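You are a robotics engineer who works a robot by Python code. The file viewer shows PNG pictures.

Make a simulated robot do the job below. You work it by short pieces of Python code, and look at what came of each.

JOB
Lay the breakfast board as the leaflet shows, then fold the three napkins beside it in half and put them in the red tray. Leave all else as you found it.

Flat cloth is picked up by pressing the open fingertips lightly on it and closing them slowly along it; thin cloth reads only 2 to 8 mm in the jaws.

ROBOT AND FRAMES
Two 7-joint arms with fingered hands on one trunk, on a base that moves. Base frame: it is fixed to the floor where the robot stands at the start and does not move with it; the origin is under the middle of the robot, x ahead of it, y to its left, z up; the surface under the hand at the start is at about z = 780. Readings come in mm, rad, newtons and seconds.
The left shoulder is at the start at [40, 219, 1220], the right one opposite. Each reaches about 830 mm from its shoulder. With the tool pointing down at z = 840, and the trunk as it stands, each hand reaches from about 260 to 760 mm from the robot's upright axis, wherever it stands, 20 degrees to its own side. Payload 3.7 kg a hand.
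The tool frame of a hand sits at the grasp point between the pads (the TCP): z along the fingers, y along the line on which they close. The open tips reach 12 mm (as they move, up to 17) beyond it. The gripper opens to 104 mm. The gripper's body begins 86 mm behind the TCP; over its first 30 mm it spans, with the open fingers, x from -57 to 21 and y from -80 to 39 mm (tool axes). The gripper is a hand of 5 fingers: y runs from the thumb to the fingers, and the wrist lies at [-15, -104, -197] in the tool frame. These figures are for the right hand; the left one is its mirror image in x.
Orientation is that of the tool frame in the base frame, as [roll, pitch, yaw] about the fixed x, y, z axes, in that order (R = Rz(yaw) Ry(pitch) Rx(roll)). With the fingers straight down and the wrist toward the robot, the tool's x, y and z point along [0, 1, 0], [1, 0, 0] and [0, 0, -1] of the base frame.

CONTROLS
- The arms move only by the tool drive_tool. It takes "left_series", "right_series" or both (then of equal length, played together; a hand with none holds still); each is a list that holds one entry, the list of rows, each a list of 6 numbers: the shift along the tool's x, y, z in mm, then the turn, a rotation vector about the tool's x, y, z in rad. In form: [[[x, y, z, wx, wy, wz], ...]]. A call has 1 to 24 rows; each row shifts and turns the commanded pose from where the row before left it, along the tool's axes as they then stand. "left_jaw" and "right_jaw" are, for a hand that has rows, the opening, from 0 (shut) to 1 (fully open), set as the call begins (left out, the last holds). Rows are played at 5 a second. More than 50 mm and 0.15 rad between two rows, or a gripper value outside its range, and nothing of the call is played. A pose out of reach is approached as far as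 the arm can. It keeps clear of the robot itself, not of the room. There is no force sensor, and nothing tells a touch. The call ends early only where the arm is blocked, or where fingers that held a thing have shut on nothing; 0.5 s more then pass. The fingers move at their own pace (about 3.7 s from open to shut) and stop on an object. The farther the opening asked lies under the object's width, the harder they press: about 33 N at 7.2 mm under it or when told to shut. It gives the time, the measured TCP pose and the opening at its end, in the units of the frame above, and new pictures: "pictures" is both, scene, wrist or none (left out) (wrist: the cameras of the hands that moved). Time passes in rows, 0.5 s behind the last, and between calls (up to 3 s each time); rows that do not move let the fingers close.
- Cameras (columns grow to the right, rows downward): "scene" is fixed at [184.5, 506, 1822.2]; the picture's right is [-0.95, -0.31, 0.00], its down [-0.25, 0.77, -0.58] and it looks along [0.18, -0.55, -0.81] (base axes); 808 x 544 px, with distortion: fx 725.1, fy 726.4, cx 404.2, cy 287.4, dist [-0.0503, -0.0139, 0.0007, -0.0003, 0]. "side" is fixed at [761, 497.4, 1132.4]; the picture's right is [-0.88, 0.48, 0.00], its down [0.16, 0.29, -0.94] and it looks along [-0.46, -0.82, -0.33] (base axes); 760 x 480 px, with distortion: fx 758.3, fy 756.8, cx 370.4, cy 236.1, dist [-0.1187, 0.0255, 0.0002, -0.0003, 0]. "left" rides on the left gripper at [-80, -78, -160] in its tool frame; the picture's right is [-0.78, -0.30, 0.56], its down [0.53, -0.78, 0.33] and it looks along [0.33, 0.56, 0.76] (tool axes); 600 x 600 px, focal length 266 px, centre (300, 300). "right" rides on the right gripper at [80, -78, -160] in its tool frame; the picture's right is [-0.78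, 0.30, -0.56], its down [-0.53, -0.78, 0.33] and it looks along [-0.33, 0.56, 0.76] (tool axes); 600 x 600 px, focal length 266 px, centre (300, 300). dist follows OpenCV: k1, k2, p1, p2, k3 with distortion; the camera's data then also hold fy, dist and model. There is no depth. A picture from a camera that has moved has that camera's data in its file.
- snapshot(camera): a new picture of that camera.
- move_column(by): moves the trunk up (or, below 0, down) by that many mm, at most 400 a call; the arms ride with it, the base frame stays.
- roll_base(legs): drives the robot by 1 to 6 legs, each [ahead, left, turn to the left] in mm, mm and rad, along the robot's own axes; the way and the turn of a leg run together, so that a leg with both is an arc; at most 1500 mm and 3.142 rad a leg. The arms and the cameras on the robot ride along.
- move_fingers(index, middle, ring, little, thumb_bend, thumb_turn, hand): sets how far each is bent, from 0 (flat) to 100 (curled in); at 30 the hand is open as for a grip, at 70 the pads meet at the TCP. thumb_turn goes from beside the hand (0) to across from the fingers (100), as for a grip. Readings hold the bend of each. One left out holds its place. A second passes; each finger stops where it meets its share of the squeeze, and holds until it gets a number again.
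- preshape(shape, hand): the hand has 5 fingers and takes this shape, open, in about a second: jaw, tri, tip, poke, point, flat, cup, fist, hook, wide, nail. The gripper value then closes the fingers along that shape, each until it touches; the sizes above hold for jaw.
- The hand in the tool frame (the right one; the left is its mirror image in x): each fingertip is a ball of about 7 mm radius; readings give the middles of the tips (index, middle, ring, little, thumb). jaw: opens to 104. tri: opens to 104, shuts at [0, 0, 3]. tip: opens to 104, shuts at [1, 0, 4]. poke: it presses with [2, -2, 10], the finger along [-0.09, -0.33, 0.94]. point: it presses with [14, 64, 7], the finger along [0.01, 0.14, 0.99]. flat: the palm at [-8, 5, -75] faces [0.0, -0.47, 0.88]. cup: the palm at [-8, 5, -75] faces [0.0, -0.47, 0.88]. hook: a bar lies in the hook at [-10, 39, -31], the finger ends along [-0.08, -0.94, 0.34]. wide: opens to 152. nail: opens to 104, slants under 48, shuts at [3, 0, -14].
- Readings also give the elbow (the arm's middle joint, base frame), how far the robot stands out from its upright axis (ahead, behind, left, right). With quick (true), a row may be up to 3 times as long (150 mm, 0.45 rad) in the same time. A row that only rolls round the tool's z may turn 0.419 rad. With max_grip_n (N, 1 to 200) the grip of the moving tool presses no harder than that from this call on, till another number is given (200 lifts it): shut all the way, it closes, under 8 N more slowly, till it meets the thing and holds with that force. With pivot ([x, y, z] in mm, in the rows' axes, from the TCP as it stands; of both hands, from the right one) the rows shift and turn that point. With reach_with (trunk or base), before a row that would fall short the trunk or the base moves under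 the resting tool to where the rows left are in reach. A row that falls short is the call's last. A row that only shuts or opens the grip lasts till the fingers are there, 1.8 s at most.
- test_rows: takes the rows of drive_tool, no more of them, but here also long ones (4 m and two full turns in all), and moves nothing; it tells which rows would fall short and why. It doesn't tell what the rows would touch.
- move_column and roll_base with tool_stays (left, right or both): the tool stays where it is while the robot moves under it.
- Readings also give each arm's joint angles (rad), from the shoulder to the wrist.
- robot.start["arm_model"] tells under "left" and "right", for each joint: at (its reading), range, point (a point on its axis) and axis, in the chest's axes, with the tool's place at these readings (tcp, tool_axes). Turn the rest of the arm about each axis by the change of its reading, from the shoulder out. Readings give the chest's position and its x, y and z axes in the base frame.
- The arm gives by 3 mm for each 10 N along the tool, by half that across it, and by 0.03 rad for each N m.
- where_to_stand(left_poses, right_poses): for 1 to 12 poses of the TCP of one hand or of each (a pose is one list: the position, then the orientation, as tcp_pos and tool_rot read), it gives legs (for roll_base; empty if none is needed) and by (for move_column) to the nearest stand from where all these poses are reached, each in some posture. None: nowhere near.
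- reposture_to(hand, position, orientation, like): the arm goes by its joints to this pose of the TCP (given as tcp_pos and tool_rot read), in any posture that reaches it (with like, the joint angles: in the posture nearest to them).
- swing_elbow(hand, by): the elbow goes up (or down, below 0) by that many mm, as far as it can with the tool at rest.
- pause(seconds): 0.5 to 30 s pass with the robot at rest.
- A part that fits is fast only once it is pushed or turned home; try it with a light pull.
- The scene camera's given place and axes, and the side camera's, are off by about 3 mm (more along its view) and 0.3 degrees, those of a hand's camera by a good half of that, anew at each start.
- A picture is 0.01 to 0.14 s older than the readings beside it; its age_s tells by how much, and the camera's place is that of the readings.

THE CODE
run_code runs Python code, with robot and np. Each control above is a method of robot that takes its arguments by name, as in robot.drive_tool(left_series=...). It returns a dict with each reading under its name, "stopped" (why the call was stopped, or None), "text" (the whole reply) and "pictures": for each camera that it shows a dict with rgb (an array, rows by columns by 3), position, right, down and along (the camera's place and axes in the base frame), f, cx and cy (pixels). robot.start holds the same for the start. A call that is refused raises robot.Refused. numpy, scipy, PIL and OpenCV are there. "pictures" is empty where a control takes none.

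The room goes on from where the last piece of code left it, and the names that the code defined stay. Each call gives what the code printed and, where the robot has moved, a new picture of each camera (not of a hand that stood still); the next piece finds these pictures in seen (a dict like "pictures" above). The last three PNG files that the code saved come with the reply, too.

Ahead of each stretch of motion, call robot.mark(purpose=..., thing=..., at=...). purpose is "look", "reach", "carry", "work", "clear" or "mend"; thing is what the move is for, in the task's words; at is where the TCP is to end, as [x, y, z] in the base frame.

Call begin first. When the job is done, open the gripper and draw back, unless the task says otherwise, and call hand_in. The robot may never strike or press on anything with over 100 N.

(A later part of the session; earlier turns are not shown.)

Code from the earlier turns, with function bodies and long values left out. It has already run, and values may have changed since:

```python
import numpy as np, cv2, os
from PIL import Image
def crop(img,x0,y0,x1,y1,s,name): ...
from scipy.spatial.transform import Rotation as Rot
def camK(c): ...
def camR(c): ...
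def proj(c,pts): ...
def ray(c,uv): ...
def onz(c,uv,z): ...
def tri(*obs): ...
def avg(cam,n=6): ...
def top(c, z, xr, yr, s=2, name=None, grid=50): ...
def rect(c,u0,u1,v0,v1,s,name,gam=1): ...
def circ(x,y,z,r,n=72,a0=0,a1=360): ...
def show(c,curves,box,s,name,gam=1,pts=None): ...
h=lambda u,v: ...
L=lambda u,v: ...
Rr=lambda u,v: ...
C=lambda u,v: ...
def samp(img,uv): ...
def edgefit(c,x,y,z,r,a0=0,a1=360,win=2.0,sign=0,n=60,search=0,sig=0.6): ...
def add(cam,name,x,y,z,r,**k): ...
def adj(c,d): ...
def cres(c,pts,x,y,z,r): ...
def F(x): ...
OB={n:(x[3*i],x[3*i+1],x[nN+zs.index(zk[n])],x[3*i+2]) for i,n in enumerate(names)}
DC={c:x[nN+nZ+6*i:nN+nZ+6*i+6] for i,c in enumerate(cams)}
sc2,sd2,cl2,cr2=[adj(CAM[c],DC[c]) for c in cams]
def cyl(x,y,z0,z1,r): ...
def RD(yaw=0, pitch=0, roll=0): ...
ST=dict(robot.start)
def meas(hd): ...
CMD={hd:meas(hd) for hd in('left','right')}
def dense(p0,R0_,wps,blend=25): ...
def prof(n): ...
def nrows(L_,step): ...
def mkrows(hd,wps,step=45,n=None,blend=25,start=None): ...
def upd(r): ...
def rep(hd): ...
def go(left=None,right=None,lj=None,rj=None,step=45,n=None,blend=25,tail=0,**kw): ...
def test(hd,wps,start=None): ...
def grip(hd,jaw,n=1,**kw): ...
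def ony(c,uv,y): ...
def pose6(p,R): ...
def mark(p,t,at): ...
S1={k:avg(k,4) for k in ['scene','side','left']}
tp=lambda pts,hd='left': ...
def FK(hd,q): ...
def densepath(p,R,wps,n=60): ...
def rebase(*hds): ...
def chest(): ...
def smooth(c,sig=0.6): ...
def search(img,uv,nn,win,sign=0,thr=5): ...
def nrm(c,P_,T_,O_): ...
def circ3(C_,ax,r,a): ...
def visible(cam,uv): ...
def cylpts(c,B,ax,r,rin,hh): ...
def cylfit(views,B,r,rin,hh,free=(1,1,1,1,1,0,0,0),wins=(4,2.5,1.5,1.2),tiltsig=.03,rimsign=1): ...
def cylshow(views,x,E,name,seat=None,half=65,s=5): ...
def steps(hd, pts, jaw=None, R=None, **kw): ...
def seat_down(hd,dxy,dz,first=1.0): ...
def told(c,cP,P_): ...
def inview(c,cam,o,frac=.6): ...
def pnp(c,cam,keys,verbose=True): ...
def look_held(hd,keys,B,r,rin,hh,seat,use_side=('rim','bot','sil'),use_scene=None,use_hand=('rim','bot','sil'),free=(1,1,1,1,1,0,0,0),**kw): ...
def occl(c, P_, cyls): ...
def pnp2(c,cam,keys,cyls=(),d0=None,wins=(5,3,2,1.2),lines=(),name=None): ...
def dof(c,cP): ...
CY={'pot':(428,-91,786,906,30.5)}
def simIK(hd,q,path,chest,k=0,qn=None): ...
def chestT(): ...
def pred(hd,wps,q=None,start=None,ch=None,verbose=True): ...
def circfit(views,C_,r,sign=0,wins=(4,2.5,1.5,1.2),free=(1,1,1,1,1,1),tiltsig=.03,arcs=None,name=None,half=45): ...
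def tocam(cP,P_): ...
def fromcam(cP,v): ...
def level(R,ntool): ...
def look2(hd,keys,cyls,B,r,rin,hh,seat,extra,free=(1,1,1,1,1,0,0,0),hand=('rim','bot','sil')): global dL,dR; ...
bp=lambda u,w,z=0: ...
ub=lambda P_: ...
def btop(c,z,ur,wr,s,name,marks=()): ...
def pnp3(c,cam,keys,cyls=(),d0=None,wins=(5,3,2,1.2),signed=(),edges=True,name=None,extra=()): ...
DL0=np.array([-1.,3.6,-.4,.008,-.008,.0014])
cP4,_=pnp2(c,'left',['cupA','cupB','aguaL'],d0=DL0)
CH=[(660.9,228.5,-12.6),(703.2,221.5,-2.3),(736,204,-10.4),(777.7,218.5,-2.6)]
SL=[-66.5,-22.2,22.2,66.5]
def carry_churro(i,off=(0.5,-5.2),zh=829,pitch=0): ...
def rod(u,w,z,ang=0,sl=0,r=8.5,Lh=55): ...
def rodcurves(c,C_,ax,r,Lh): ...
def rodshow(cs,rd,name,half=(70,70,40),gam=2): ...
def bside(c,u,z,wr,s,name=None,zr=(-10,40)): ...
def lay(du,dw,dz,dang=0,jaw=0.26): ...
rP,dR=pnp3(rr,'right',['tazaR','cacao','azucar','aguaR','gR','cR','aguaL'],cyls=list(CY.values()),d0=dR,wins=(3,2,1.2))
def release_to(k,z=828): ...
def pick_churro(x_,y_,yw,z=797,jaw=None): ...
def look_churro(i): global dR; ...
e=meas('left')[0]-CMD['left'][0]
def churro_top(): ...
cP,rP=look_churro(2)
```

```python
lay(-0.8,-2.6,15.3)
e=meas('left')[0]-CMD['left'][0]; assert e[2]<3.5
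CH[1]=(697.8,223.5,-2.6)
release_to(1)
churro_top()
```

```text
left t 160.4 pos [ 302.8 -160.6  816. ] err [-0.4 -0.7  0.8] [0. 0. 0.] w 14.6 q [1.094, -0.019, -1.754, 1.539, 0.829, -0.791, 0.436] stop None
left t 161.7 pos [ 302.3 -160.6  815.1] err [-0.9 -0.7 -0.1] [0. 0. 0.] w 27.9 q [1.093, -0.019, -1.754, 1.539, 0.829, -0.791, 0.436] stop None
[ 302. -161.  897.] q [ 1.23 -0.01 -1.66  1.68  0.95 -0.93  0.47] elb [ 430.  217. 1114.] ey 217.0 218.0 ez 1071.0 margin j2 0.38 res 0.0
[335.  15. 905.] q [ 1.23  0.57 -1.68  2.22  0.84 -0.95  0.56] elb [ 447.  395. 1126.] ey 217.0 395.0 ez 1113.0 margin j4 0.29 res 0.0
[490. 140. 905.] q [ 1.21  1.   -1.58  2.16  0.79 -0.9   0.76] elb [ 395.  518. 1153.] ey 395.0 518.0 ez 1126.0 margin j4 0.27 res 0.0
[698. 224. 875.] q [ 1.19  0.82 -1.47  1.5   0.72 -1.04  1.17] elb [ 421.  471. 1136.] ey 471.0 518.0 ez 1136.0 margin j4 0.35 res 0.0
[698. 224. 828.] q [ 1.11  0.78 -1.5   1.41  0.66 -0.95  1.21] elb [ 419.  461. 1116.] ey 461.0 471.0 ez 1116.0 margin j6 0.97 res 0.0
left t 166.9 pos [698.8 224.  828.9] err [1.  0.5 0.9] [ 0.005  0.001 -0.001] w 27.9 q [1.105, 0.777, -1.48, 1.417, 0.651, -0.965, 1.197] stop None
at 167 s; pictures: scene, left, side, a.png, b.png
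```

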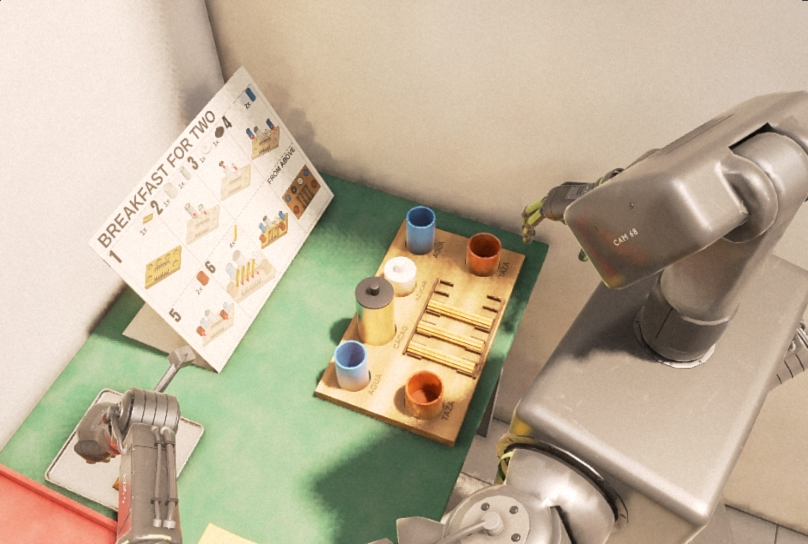

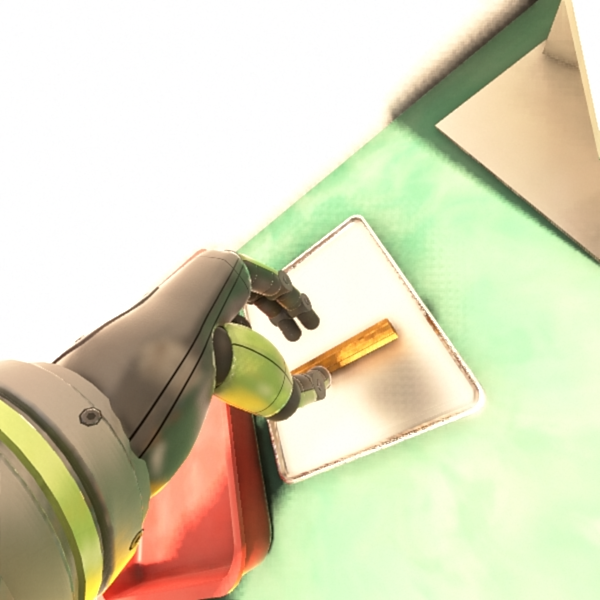

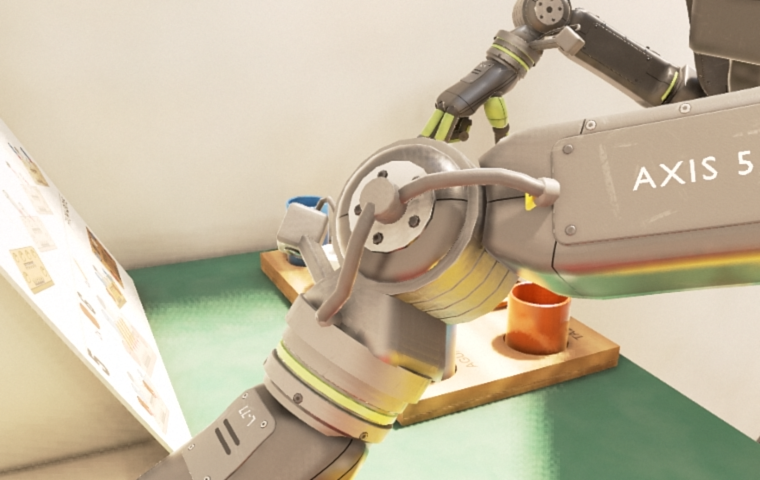

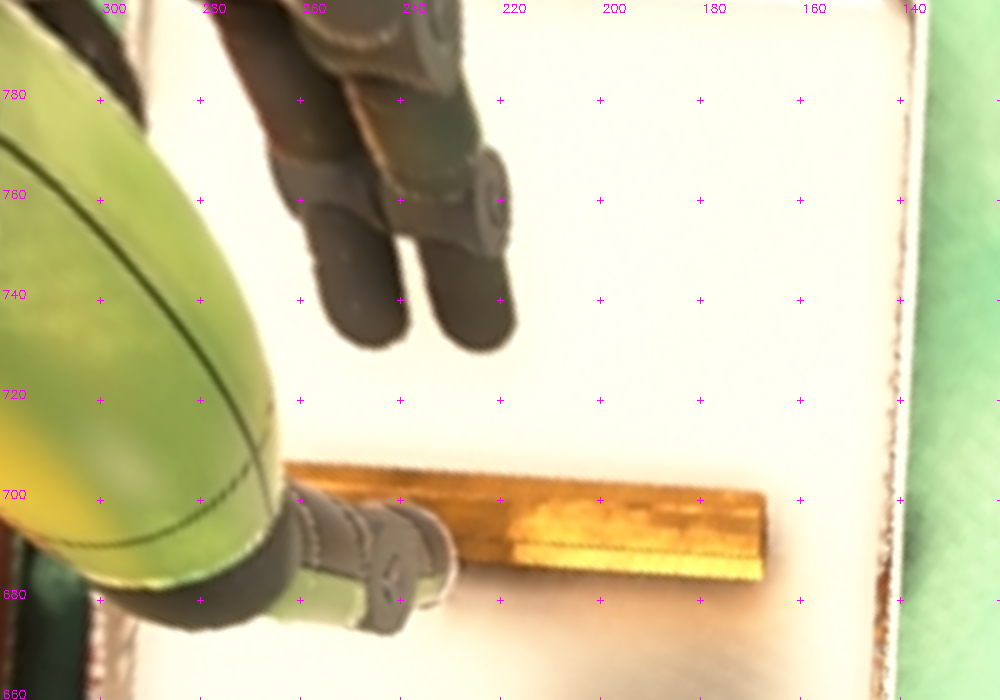

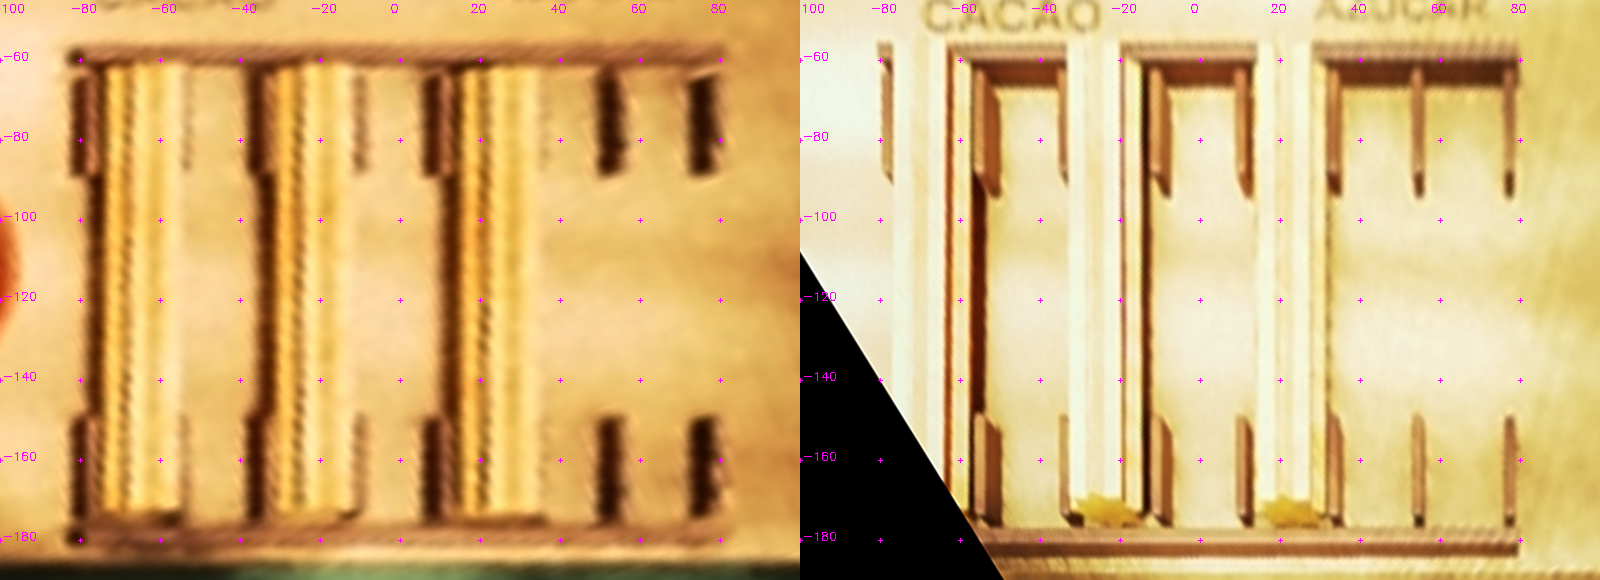

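```python
m=proj(rP,bp(47.5,-100.5,21.5))[0]; m2=proj(rP,bp(42,-122,21.5))[0]
crop(cP['rgb'],240,250,340,350,8,'a.png')
print(ub(tri((rP,m),(cP,(287.5,289.5)))[0]),tri((rP,m),(cP,(287.5,289.5)))[1])
print(ub(tri((rP,m2),(cP,(307.5,311.5)))[0]),tri((rP,m2),(cP,(307.5,311.5)))[1])
mm=proj(rP,bp(45,-100,45))[0].astype(int); crop(rP['rgb'],max(mm[0]-90,0),max(mm[1]-90,0),mm[0]+90,mm[1]+90,5,'b.png')
print(ub(OB['cR'][:3]))
```

```text
[  52.4 -134.6   59.4] [0.5, 0.6]
[  44.4 -132.4   35.5] [1.0, 1.2]
[ 145.3 -118.6   48. ]
at 167 s; pictures: a.png, b.png
```

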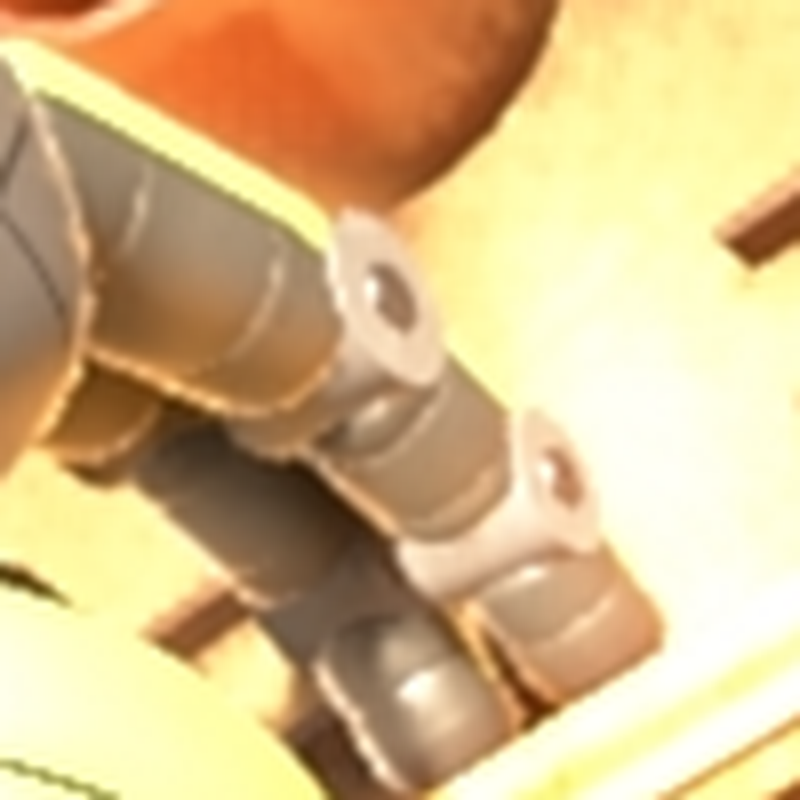

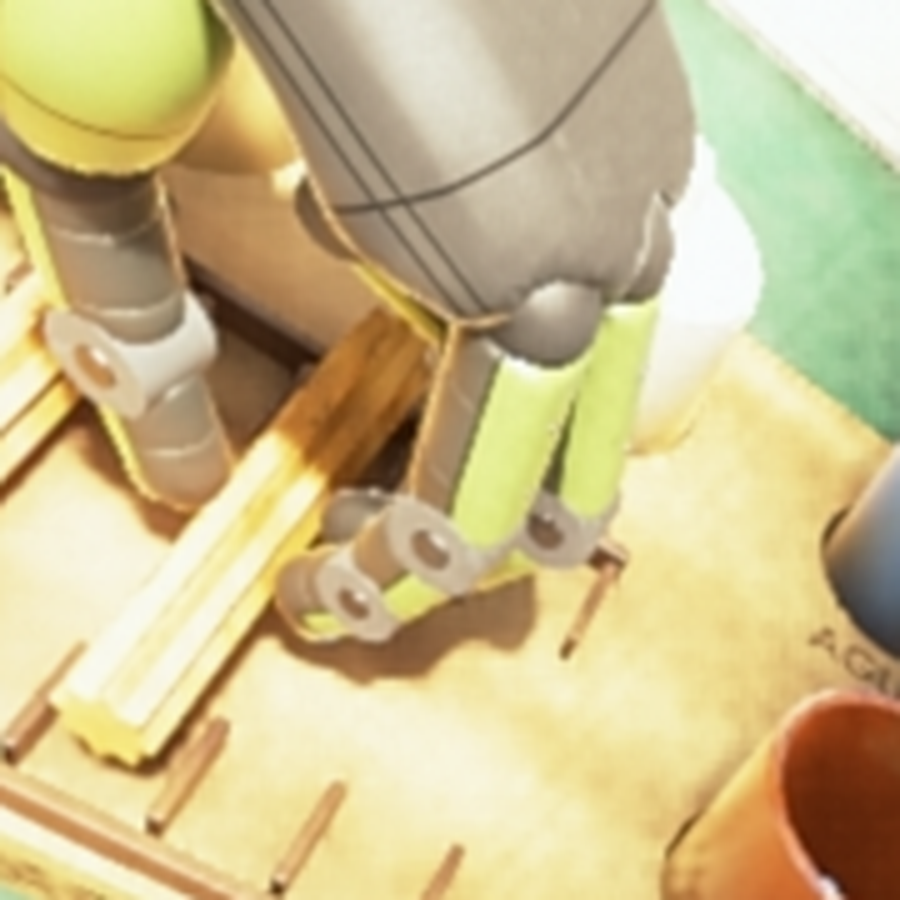

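```python
pick_churro(696.3,223.3,-3.4)
carry_churro(3,off=(-1,-4.8),pitch=14,zh=829)
cP,rP=look_churro(3)
mm=proj(rP,bp(95,-110,35))[0].astype(int); crop(rP['rgb'],max(mm[0]-90,0),max(mm[1]-90,0),mm[0]+90,mm[1]+90,5,'b.png')
```

```text
left t 168.1 pos [696.3 222.4 797.2] err [-0.5 -0.9  0.2] [-0.004 -0.     0.004] w 27.9 q [1.047, 0.747, -1.482, 1.356, 0.602, -0.894, 1.216] stop None
left t 169.4 pos [696.1 222.5 797.4] err [-0.7 -0.8  0.4] [-0.004 -0.     0.004] w 13.9 q [1.047, 0.747, -1.482, 1.356, 0.602, -0.895, 1.218] stop None
[[-8.8, 11.5, 4.1], [7.7, 12.6, 4.6], [25.1, -6.5, -59.3], [36.2, -6.6, -65.3], [0.2, -16.6, 3.1]]
[696. 222. 850.] q [ 1.13  0.8  -1.46  1.47  0.68 -1.    1.18] elb [ 419.  469. 1122.] ey 455.0 469.0 ez 1098.0 margin j6 1.01 res 0.0
[480. 140. 905.] q [ 1.19  1.   -1.58  2.18  0.8  -0.9   0.72] elb [ 395.  521. 1151.] ey 469.0 522.0 ez 1122.0 margin j4 0.33 res 0.0
[330.  10. 905.] q [ 1.21  0.54 -1.66  2.22  0.82 -0.98  0.57] elb [ 447.  388. 1119.] ey 388.0 521.0 ez 1119.0 margin j4 0.27 res 0.0
[ 302. -205.  895.] q [ 1.11 -0.01 -1.63  1.61  0.73 -0.71  0.49] elb [ 416.  222. 1079.] ey 222.0 388.0 ez 1079.0 margin j4 0.29 res 0.0
[ 302. -205.  829.] q [ 1.   -0.03 -1.7   1.48  0.65 -0.58  0.45] elb [ 397.  223. 1047.] ey 222.0 223.0 ez 1047.0 margin j2 0.38 res 0.0
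left t 175.0 pos [ 300.5 -203.3  826.9] err [-1.1  1.7 -2.1] [ 0.002  0.002 -0.005] w 13.5 q [1.011, -0.016, -1.712, 1.494, 0.649, -0.576, 0.475] stop None
pnp3 [ 0.1  2.3 -2.6] [ 0.49 -0.72 -0.11] n 111 med 0.29
pnp3 [-3.3 -0.4 -0.6] [-0.06  0.16 -0.43] n 343 med 0.32
tips middle [  66.2 -118.5   19.9]
plane 17.9 u0 20
at 175 s; pictures: scene, left, side, a.png, b.png
```

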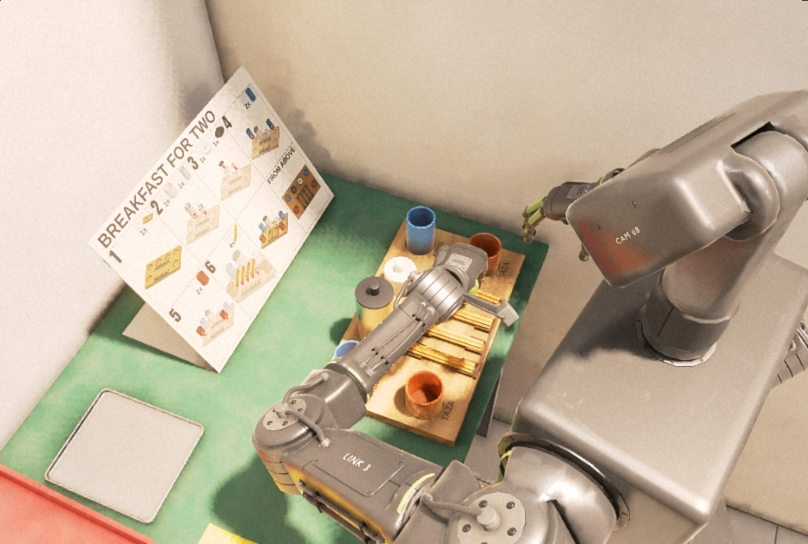

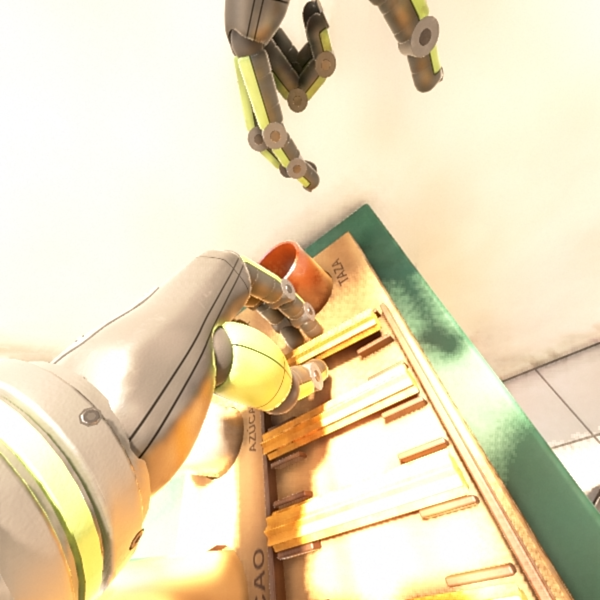

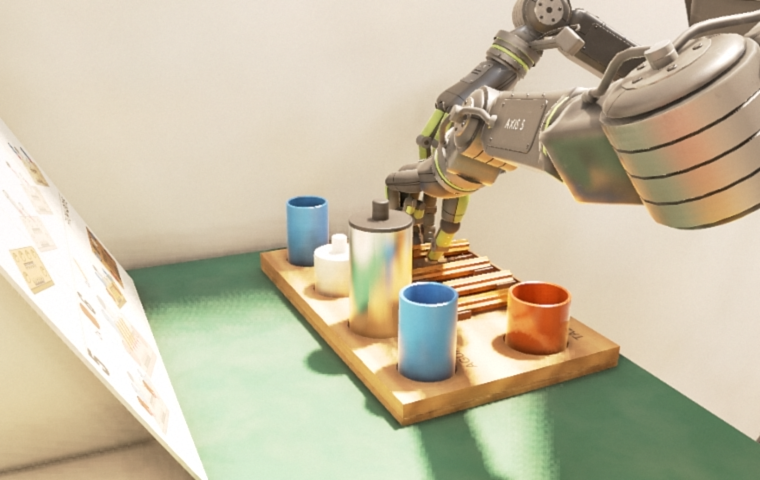

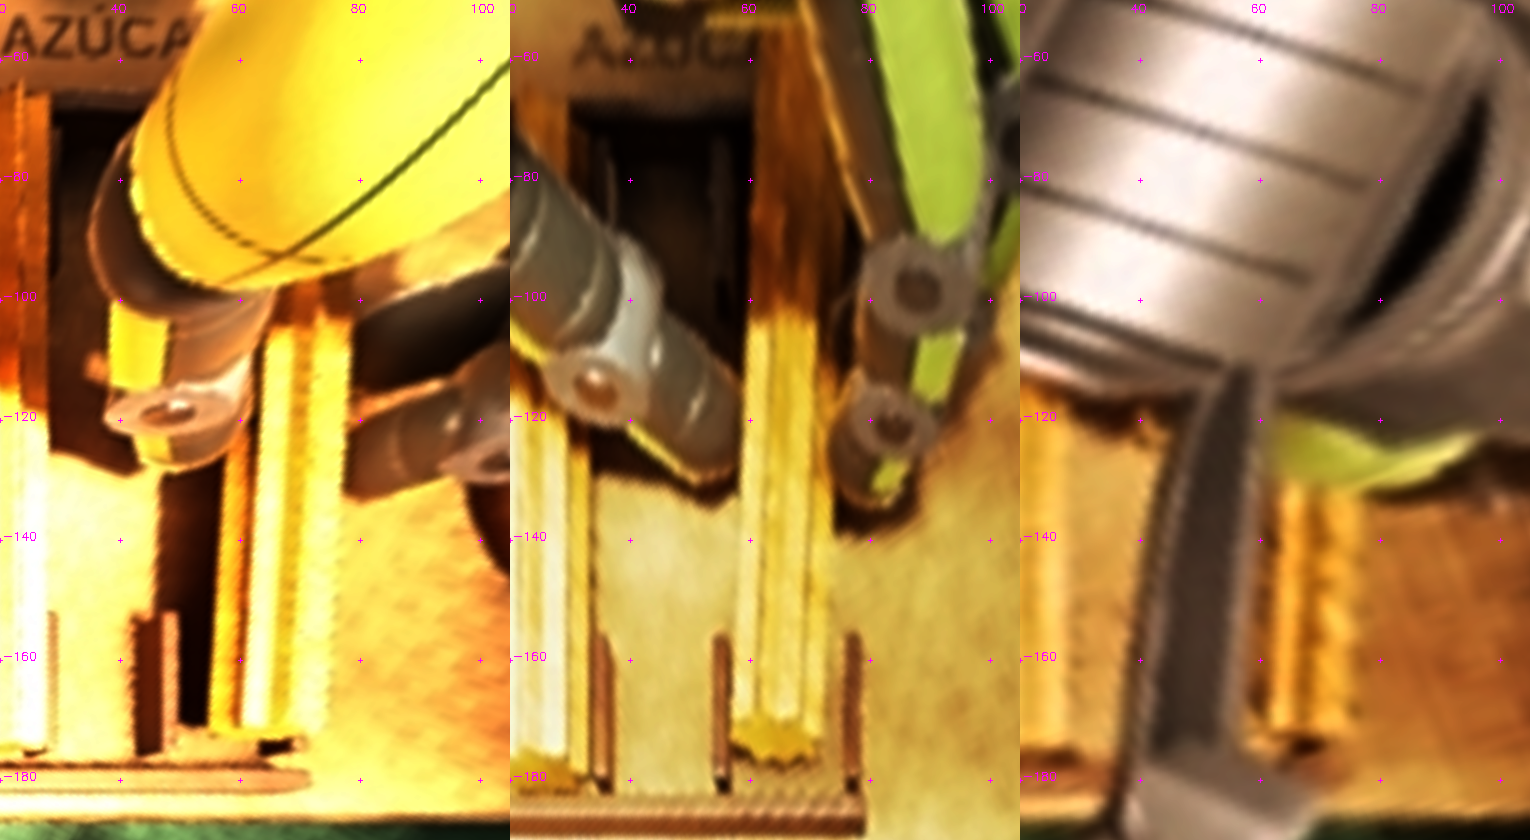

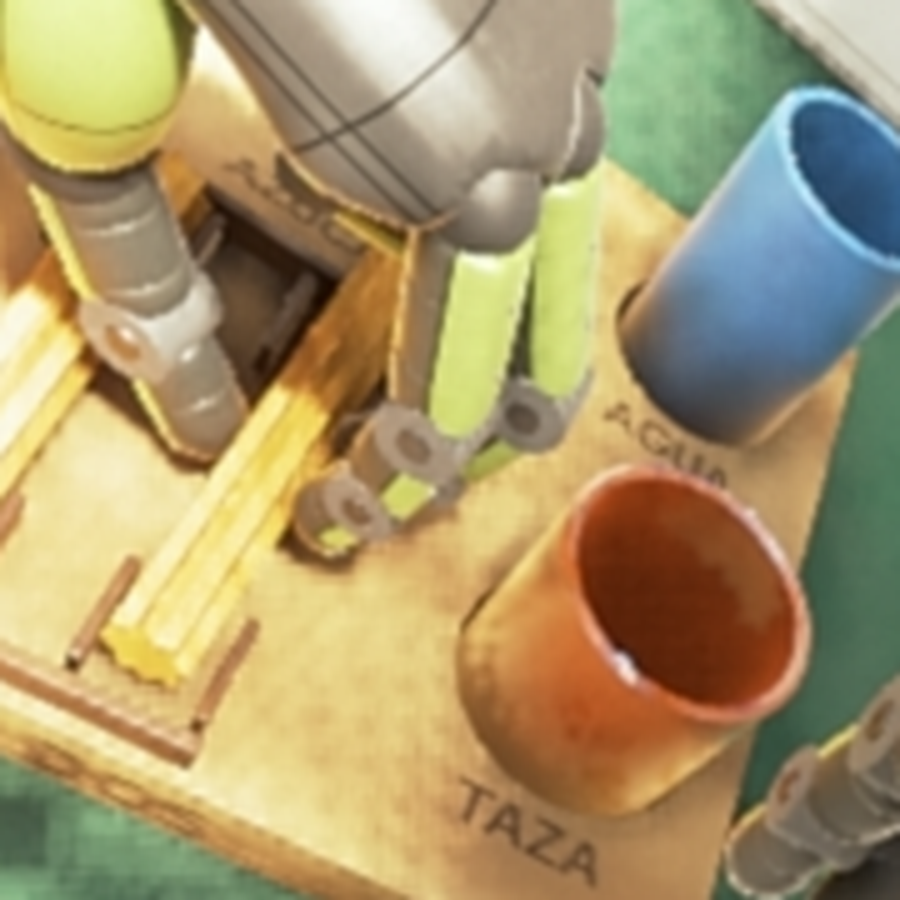

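```python
lay(-0.6,-1.0,9.8,dang=-1.7)
cP,rP=look_churro(3)
p=meas('left')[0]; mark('clear','churro',(p[0],p[1],895))
grip('left',0.23); rebase('left'); p=CMD['left'][0]
go(left=[((p[0],p[1]+1,900),None)],step=30)
n=adj(avg('scene',4),DC['scene']); rr=avg('right',4); c=avg('left',4)
rP,dR=pnp3(rr,'right',['tazaR','cacao','azucar','aguaR','gR','cR','aguaL'],cyls=list(CY.values()),d0=dR,wins=(3,2,1.2))
a=btop(adj(c,DL0),7.5,(-100,100),(-190,-45),4,None); b=btop(rP,7.5,(-100,100),(-190,-45),4,None)
Image.fromarray((255*(np.hstack([a,b])/255.)**1.5).astype(np.uint8)).save('b.png')
```

```text
left t 176.1 pos [ 299.6 -202.7  819.1] err [ 0.1 -0.1  2. ] [0.004 0.002 0.003] w 13.4 q [0.97, -0.017, -1.696, 1.487, 0.59, -0.597, 0.506] stop None
pnp3 [-0.2  2.1 -3.1] [ 0.47 -0.85 -0.06] n 107 med 0.28
pnp3 [-2.8 -0.2 -0.1] [-0.06  0.29 -0.45] n 352 med 0.3
tips middle [  65.8 -119.3   11.9]
plane 9.9 u0 20
left t 177.4 pos [ 299.4 -203.5  819.3] err [-0.1 -0.9  2.2] [0.002 0.001 0.001] w 22.5 q [0.97, -0.017, -1.695, 1.485, 0.59, -0.595, 0.506] stop None
left t 178.7 pos [ 300.1 -202.   898. ] err [ 0.7  0.5 -2. ] [ 0.001 -0.    -0.   ] w 23.1 q [1.094, 0.002, -1.609, 1.656, 0.695, -0.761, 0.531] stop None
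pnp3 [-3.3 -1.1 -0.6] [-0.01  0.17 -0.38] n 352 med 0.29
at 179 s; pictures: scene, left, side, a.png, b.png
```

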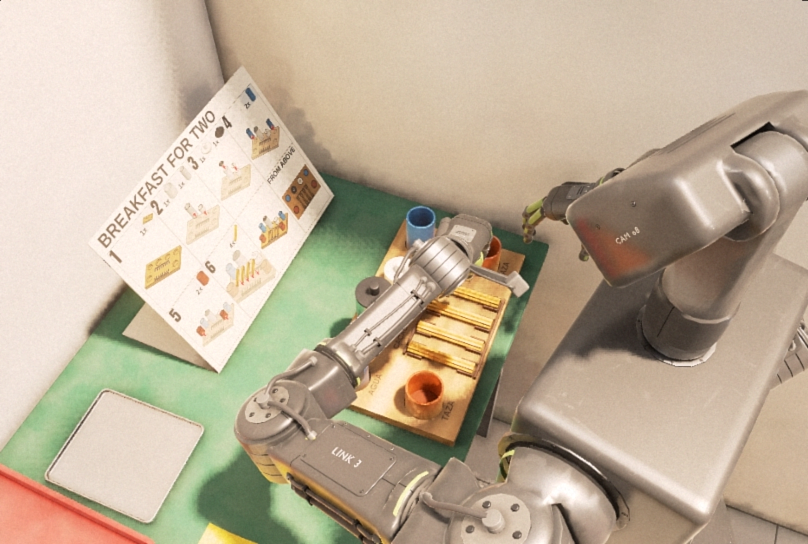

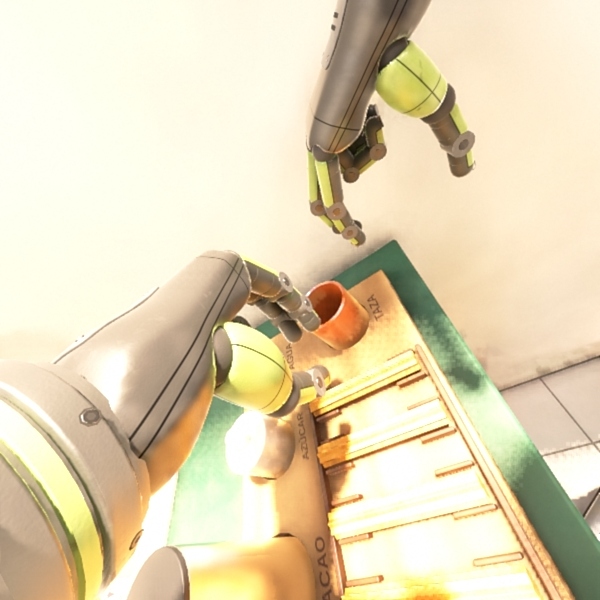

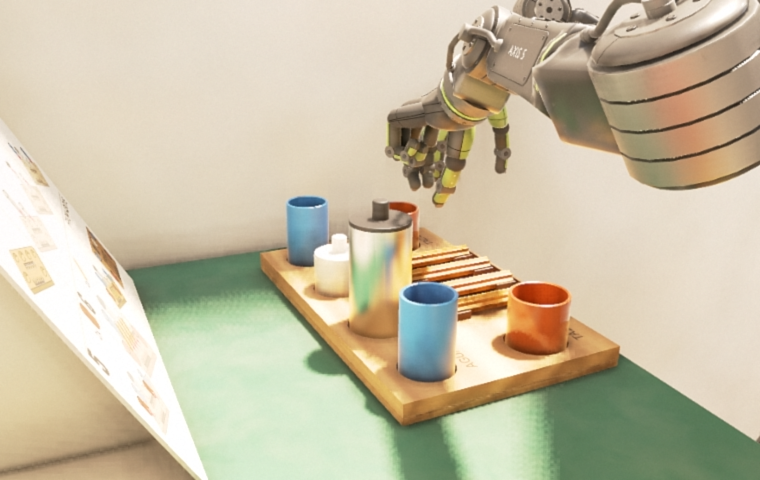

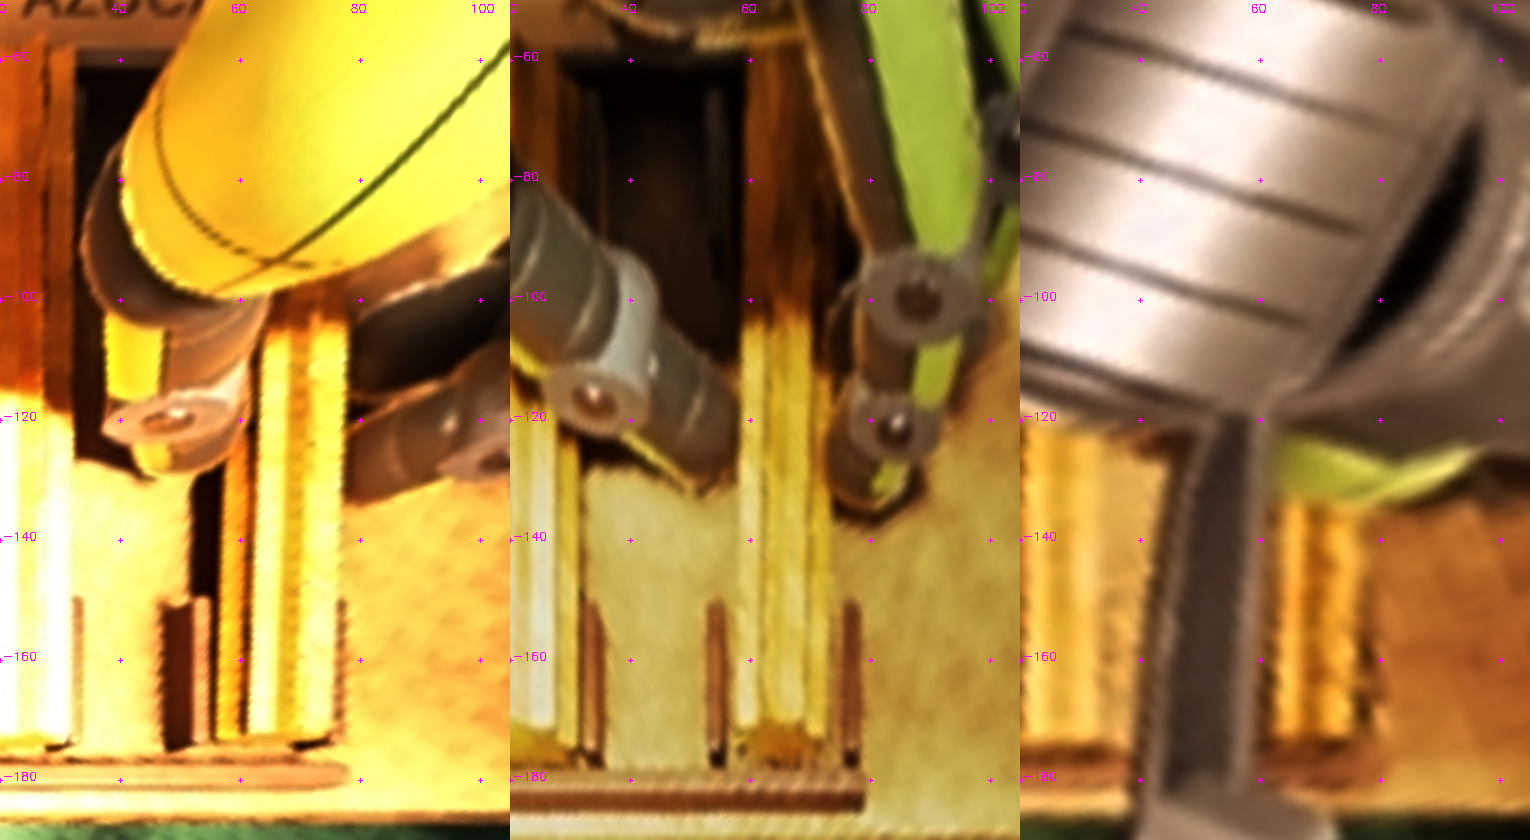

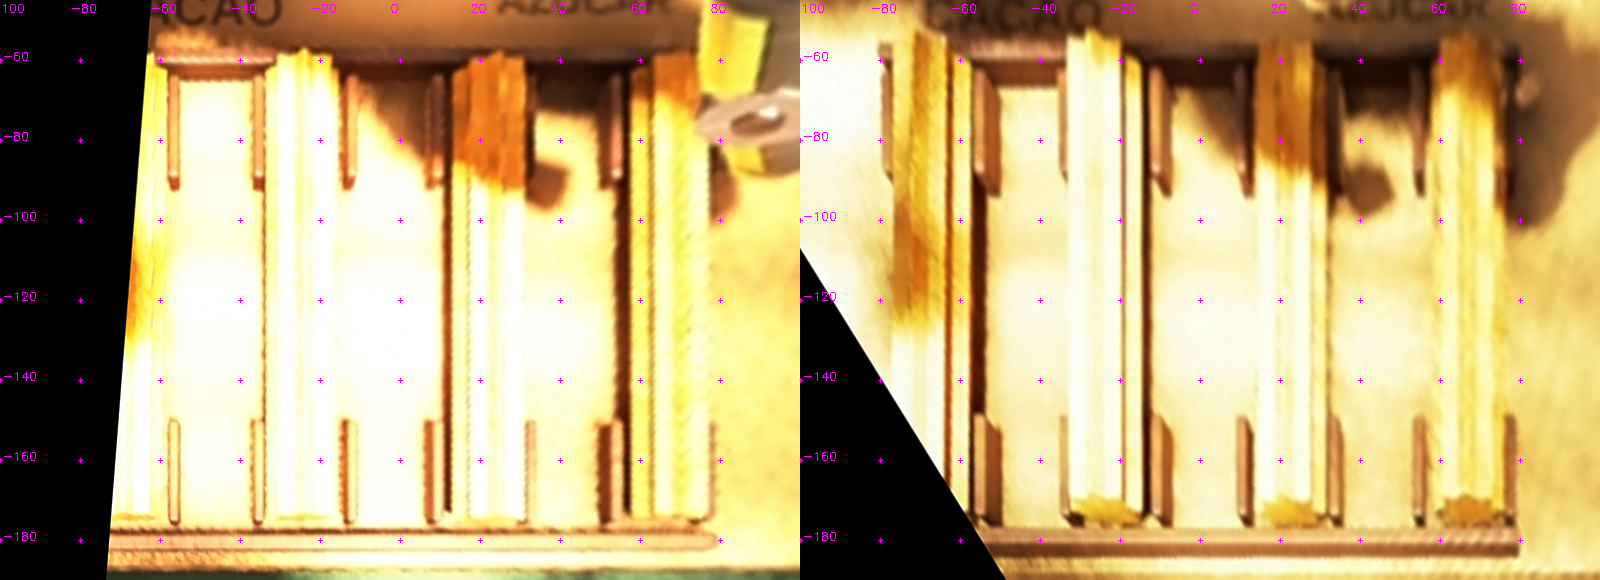

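```python
c1=adj(S1['left'],DL0)
top(c1,781,(100,950),(150,1150),1.2,'a.png')
top(cl2,781,(200,950),(150,1500),1.0,'b.png')
top(cP4,781,(200,950),(150,1150),1.2,'c.png')
print(ST['text'])
```

```text
time: 178.7
left_tcp_pos: [300.1, -202.0, 898.0]
left_tool_rot: [2.902, 0.003, -0.036]
left_width: 23.1
left_shape: tri
left_bend: [61.0, 61.0, 95.0, 96.0, 61.0, 100.0]
left_fingertips: [[-8.8, 19.0, 4.2], [8.8, 19.3, 4.0], [24.7, -6.7, -55.6], [36.3, -8.2, -62.0], [0.2, -20.3, 3.2]]
left_joint angles: [1.094, 0.002, -1.609, 1.656, 0.695, -0.761, 0.531]
left_elbow: [416.0, 225.1, 1074.0]
right_tcp_pos: [184.2, -290.3, 884.7]
right_tool_rot: [3.136, 0.004, 1.396]
right_width: 80.9
right_shape: tri
right_bend: [39.0, 40.0, 95.0, 96.0, 39.0, 98.0]
right_fingertips: [[8.4, 46.5, 4.4], [-7.8, 47.4, 4.2], [-25.1, -7.4, -55.8], [-36.2, -9.0, -62.3], [0.3, -47.5, 2.6]]
right_joint angles: [-0.538, 0.251, 0.731, 2.463, 0.834, -1.475, -0.325]
right_elbow: [-140.1, -138.1, 950.9]
left joints allow a turn about the tool's z of: [0.349, -1.047]
trunk travel left (down, up): [-457.0, 14.0]
robot x, y, heading: [49.0, 127.0, -0.298]
stands out: [400.0, 300.0, 270.0, 440.0]
chest position: [50.0, 126.6, 1219.2]
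chest axes: [[0.9557, -0.2943, -0.0007], [0.2943, 0.9557, 0.0017], [0.0002, -0.0019, 1.0]]
at 179 s; pictures: a.png, b.png, c.png
```

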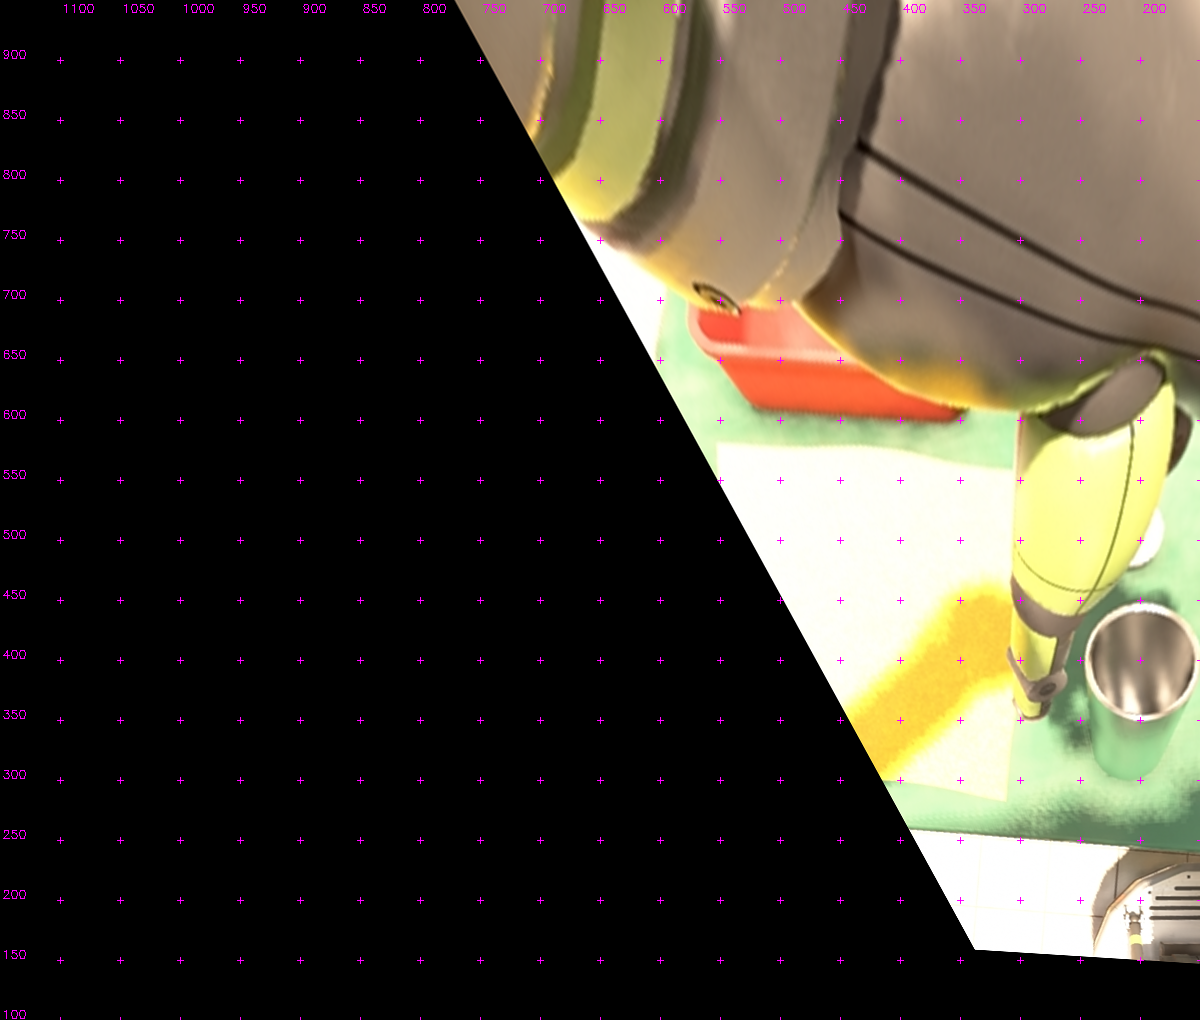

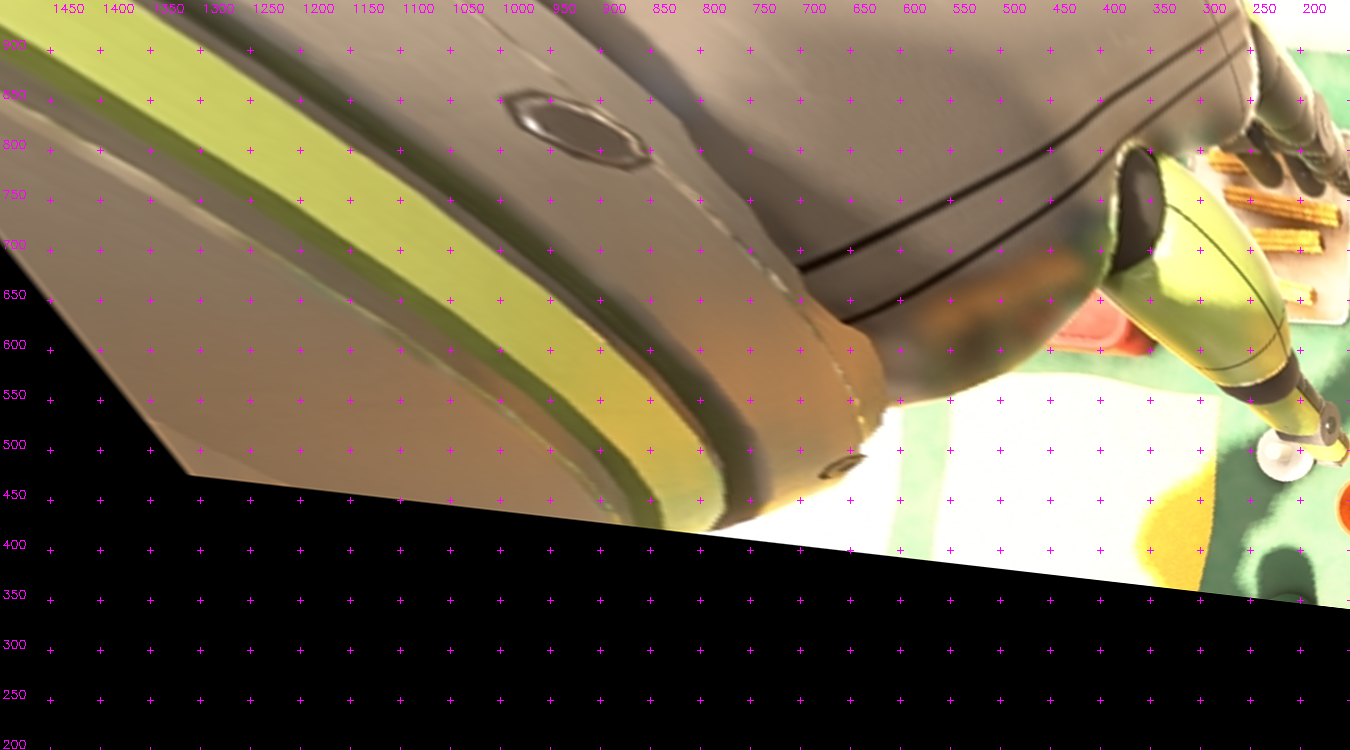

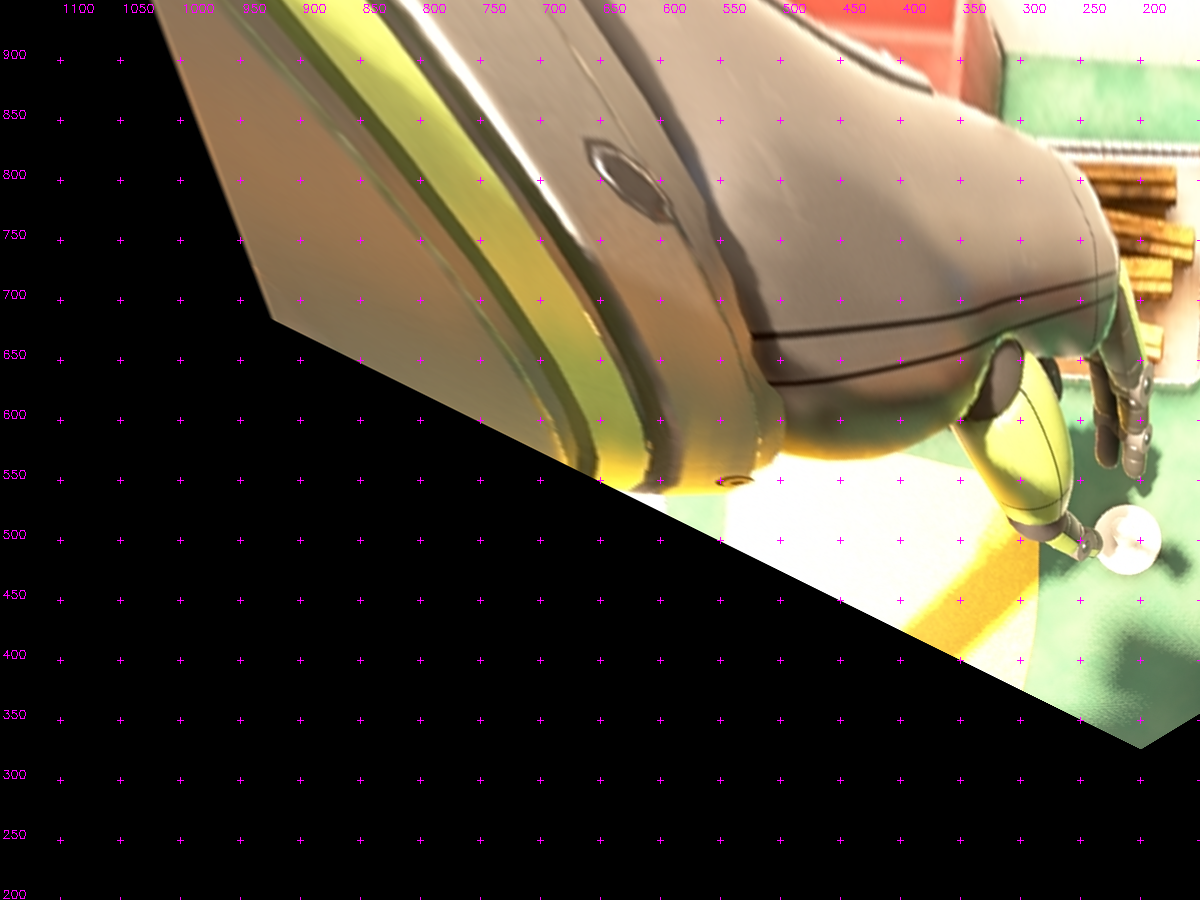

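```python
mark('clear','breakfast board',(480,150,985))
rebase()
W=[((325,-20,950),RD(-75)),((480,150,985),RD(-20))]
pred('left',W)
go(left=W,step=46)
mark('reach','napkin',(484,554,985))
def drive_to(x,y,th,**kw):
    x0,y0,t0=ST['robot x, y, heading']; dt=th-t0; tm=t0+dt/2; k=1 if abs(dt)<1e-6 else (dt/2)/np.sin(dt/2)
    v=Rot.from_euler('z',-tm).apply([x-x0,y-y0,0])*k
    r=robot.roll_base(legs=[[float(v[0]),float(v[1]),float(dt)]],**kw); upd(r); rebase()
    print(r['stopped'],ST['robot x, y, heading'],ST['left_tcp_pos'],ST['right_tcp_pos']); return r
drive_to(60,430,-0.062)
cl_=avg('left',4); cr_=avg('right',4)
top(adj(cl_,DL0),781,(150,1000),(100,1100),1.2,'a.png')
Image.fromarray(cr_['rgb']).save('b.png')
```

```text
[325. -20. 950.] q [ 1.19  0.39 -1.51  2.25  0.77 -1.27  0.85] elb [ 449.  342. 1111.] ey 224.0 342.0 ez 1074.0 margin j4 0.26 res 0.0
[480. 150. 985.] q [ 1.19  0.89 -1.31  2.36  0.75 -1.57  1.34] elb [ 413.  490. 1146.] ey 342.0 490.0 ez 1111.0 margin j4 0.12 res 0.0
left t 182.4 pos [478.6 150.6 984.6] err [-1.4  0.6 -0.4] [-0.008 -0.001 -0.004] w 23.1 q [1.199, 0.895, -1.321, 2.374, 0.744, -1.56, 1.347] stop None
None [60.2, 431.1, -0.069] [472.7, 553.6, 984.3] [289.5, 57.3, 885.3]
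at 185 s; pictures: scene, right, left, side, a.png, b.png
```

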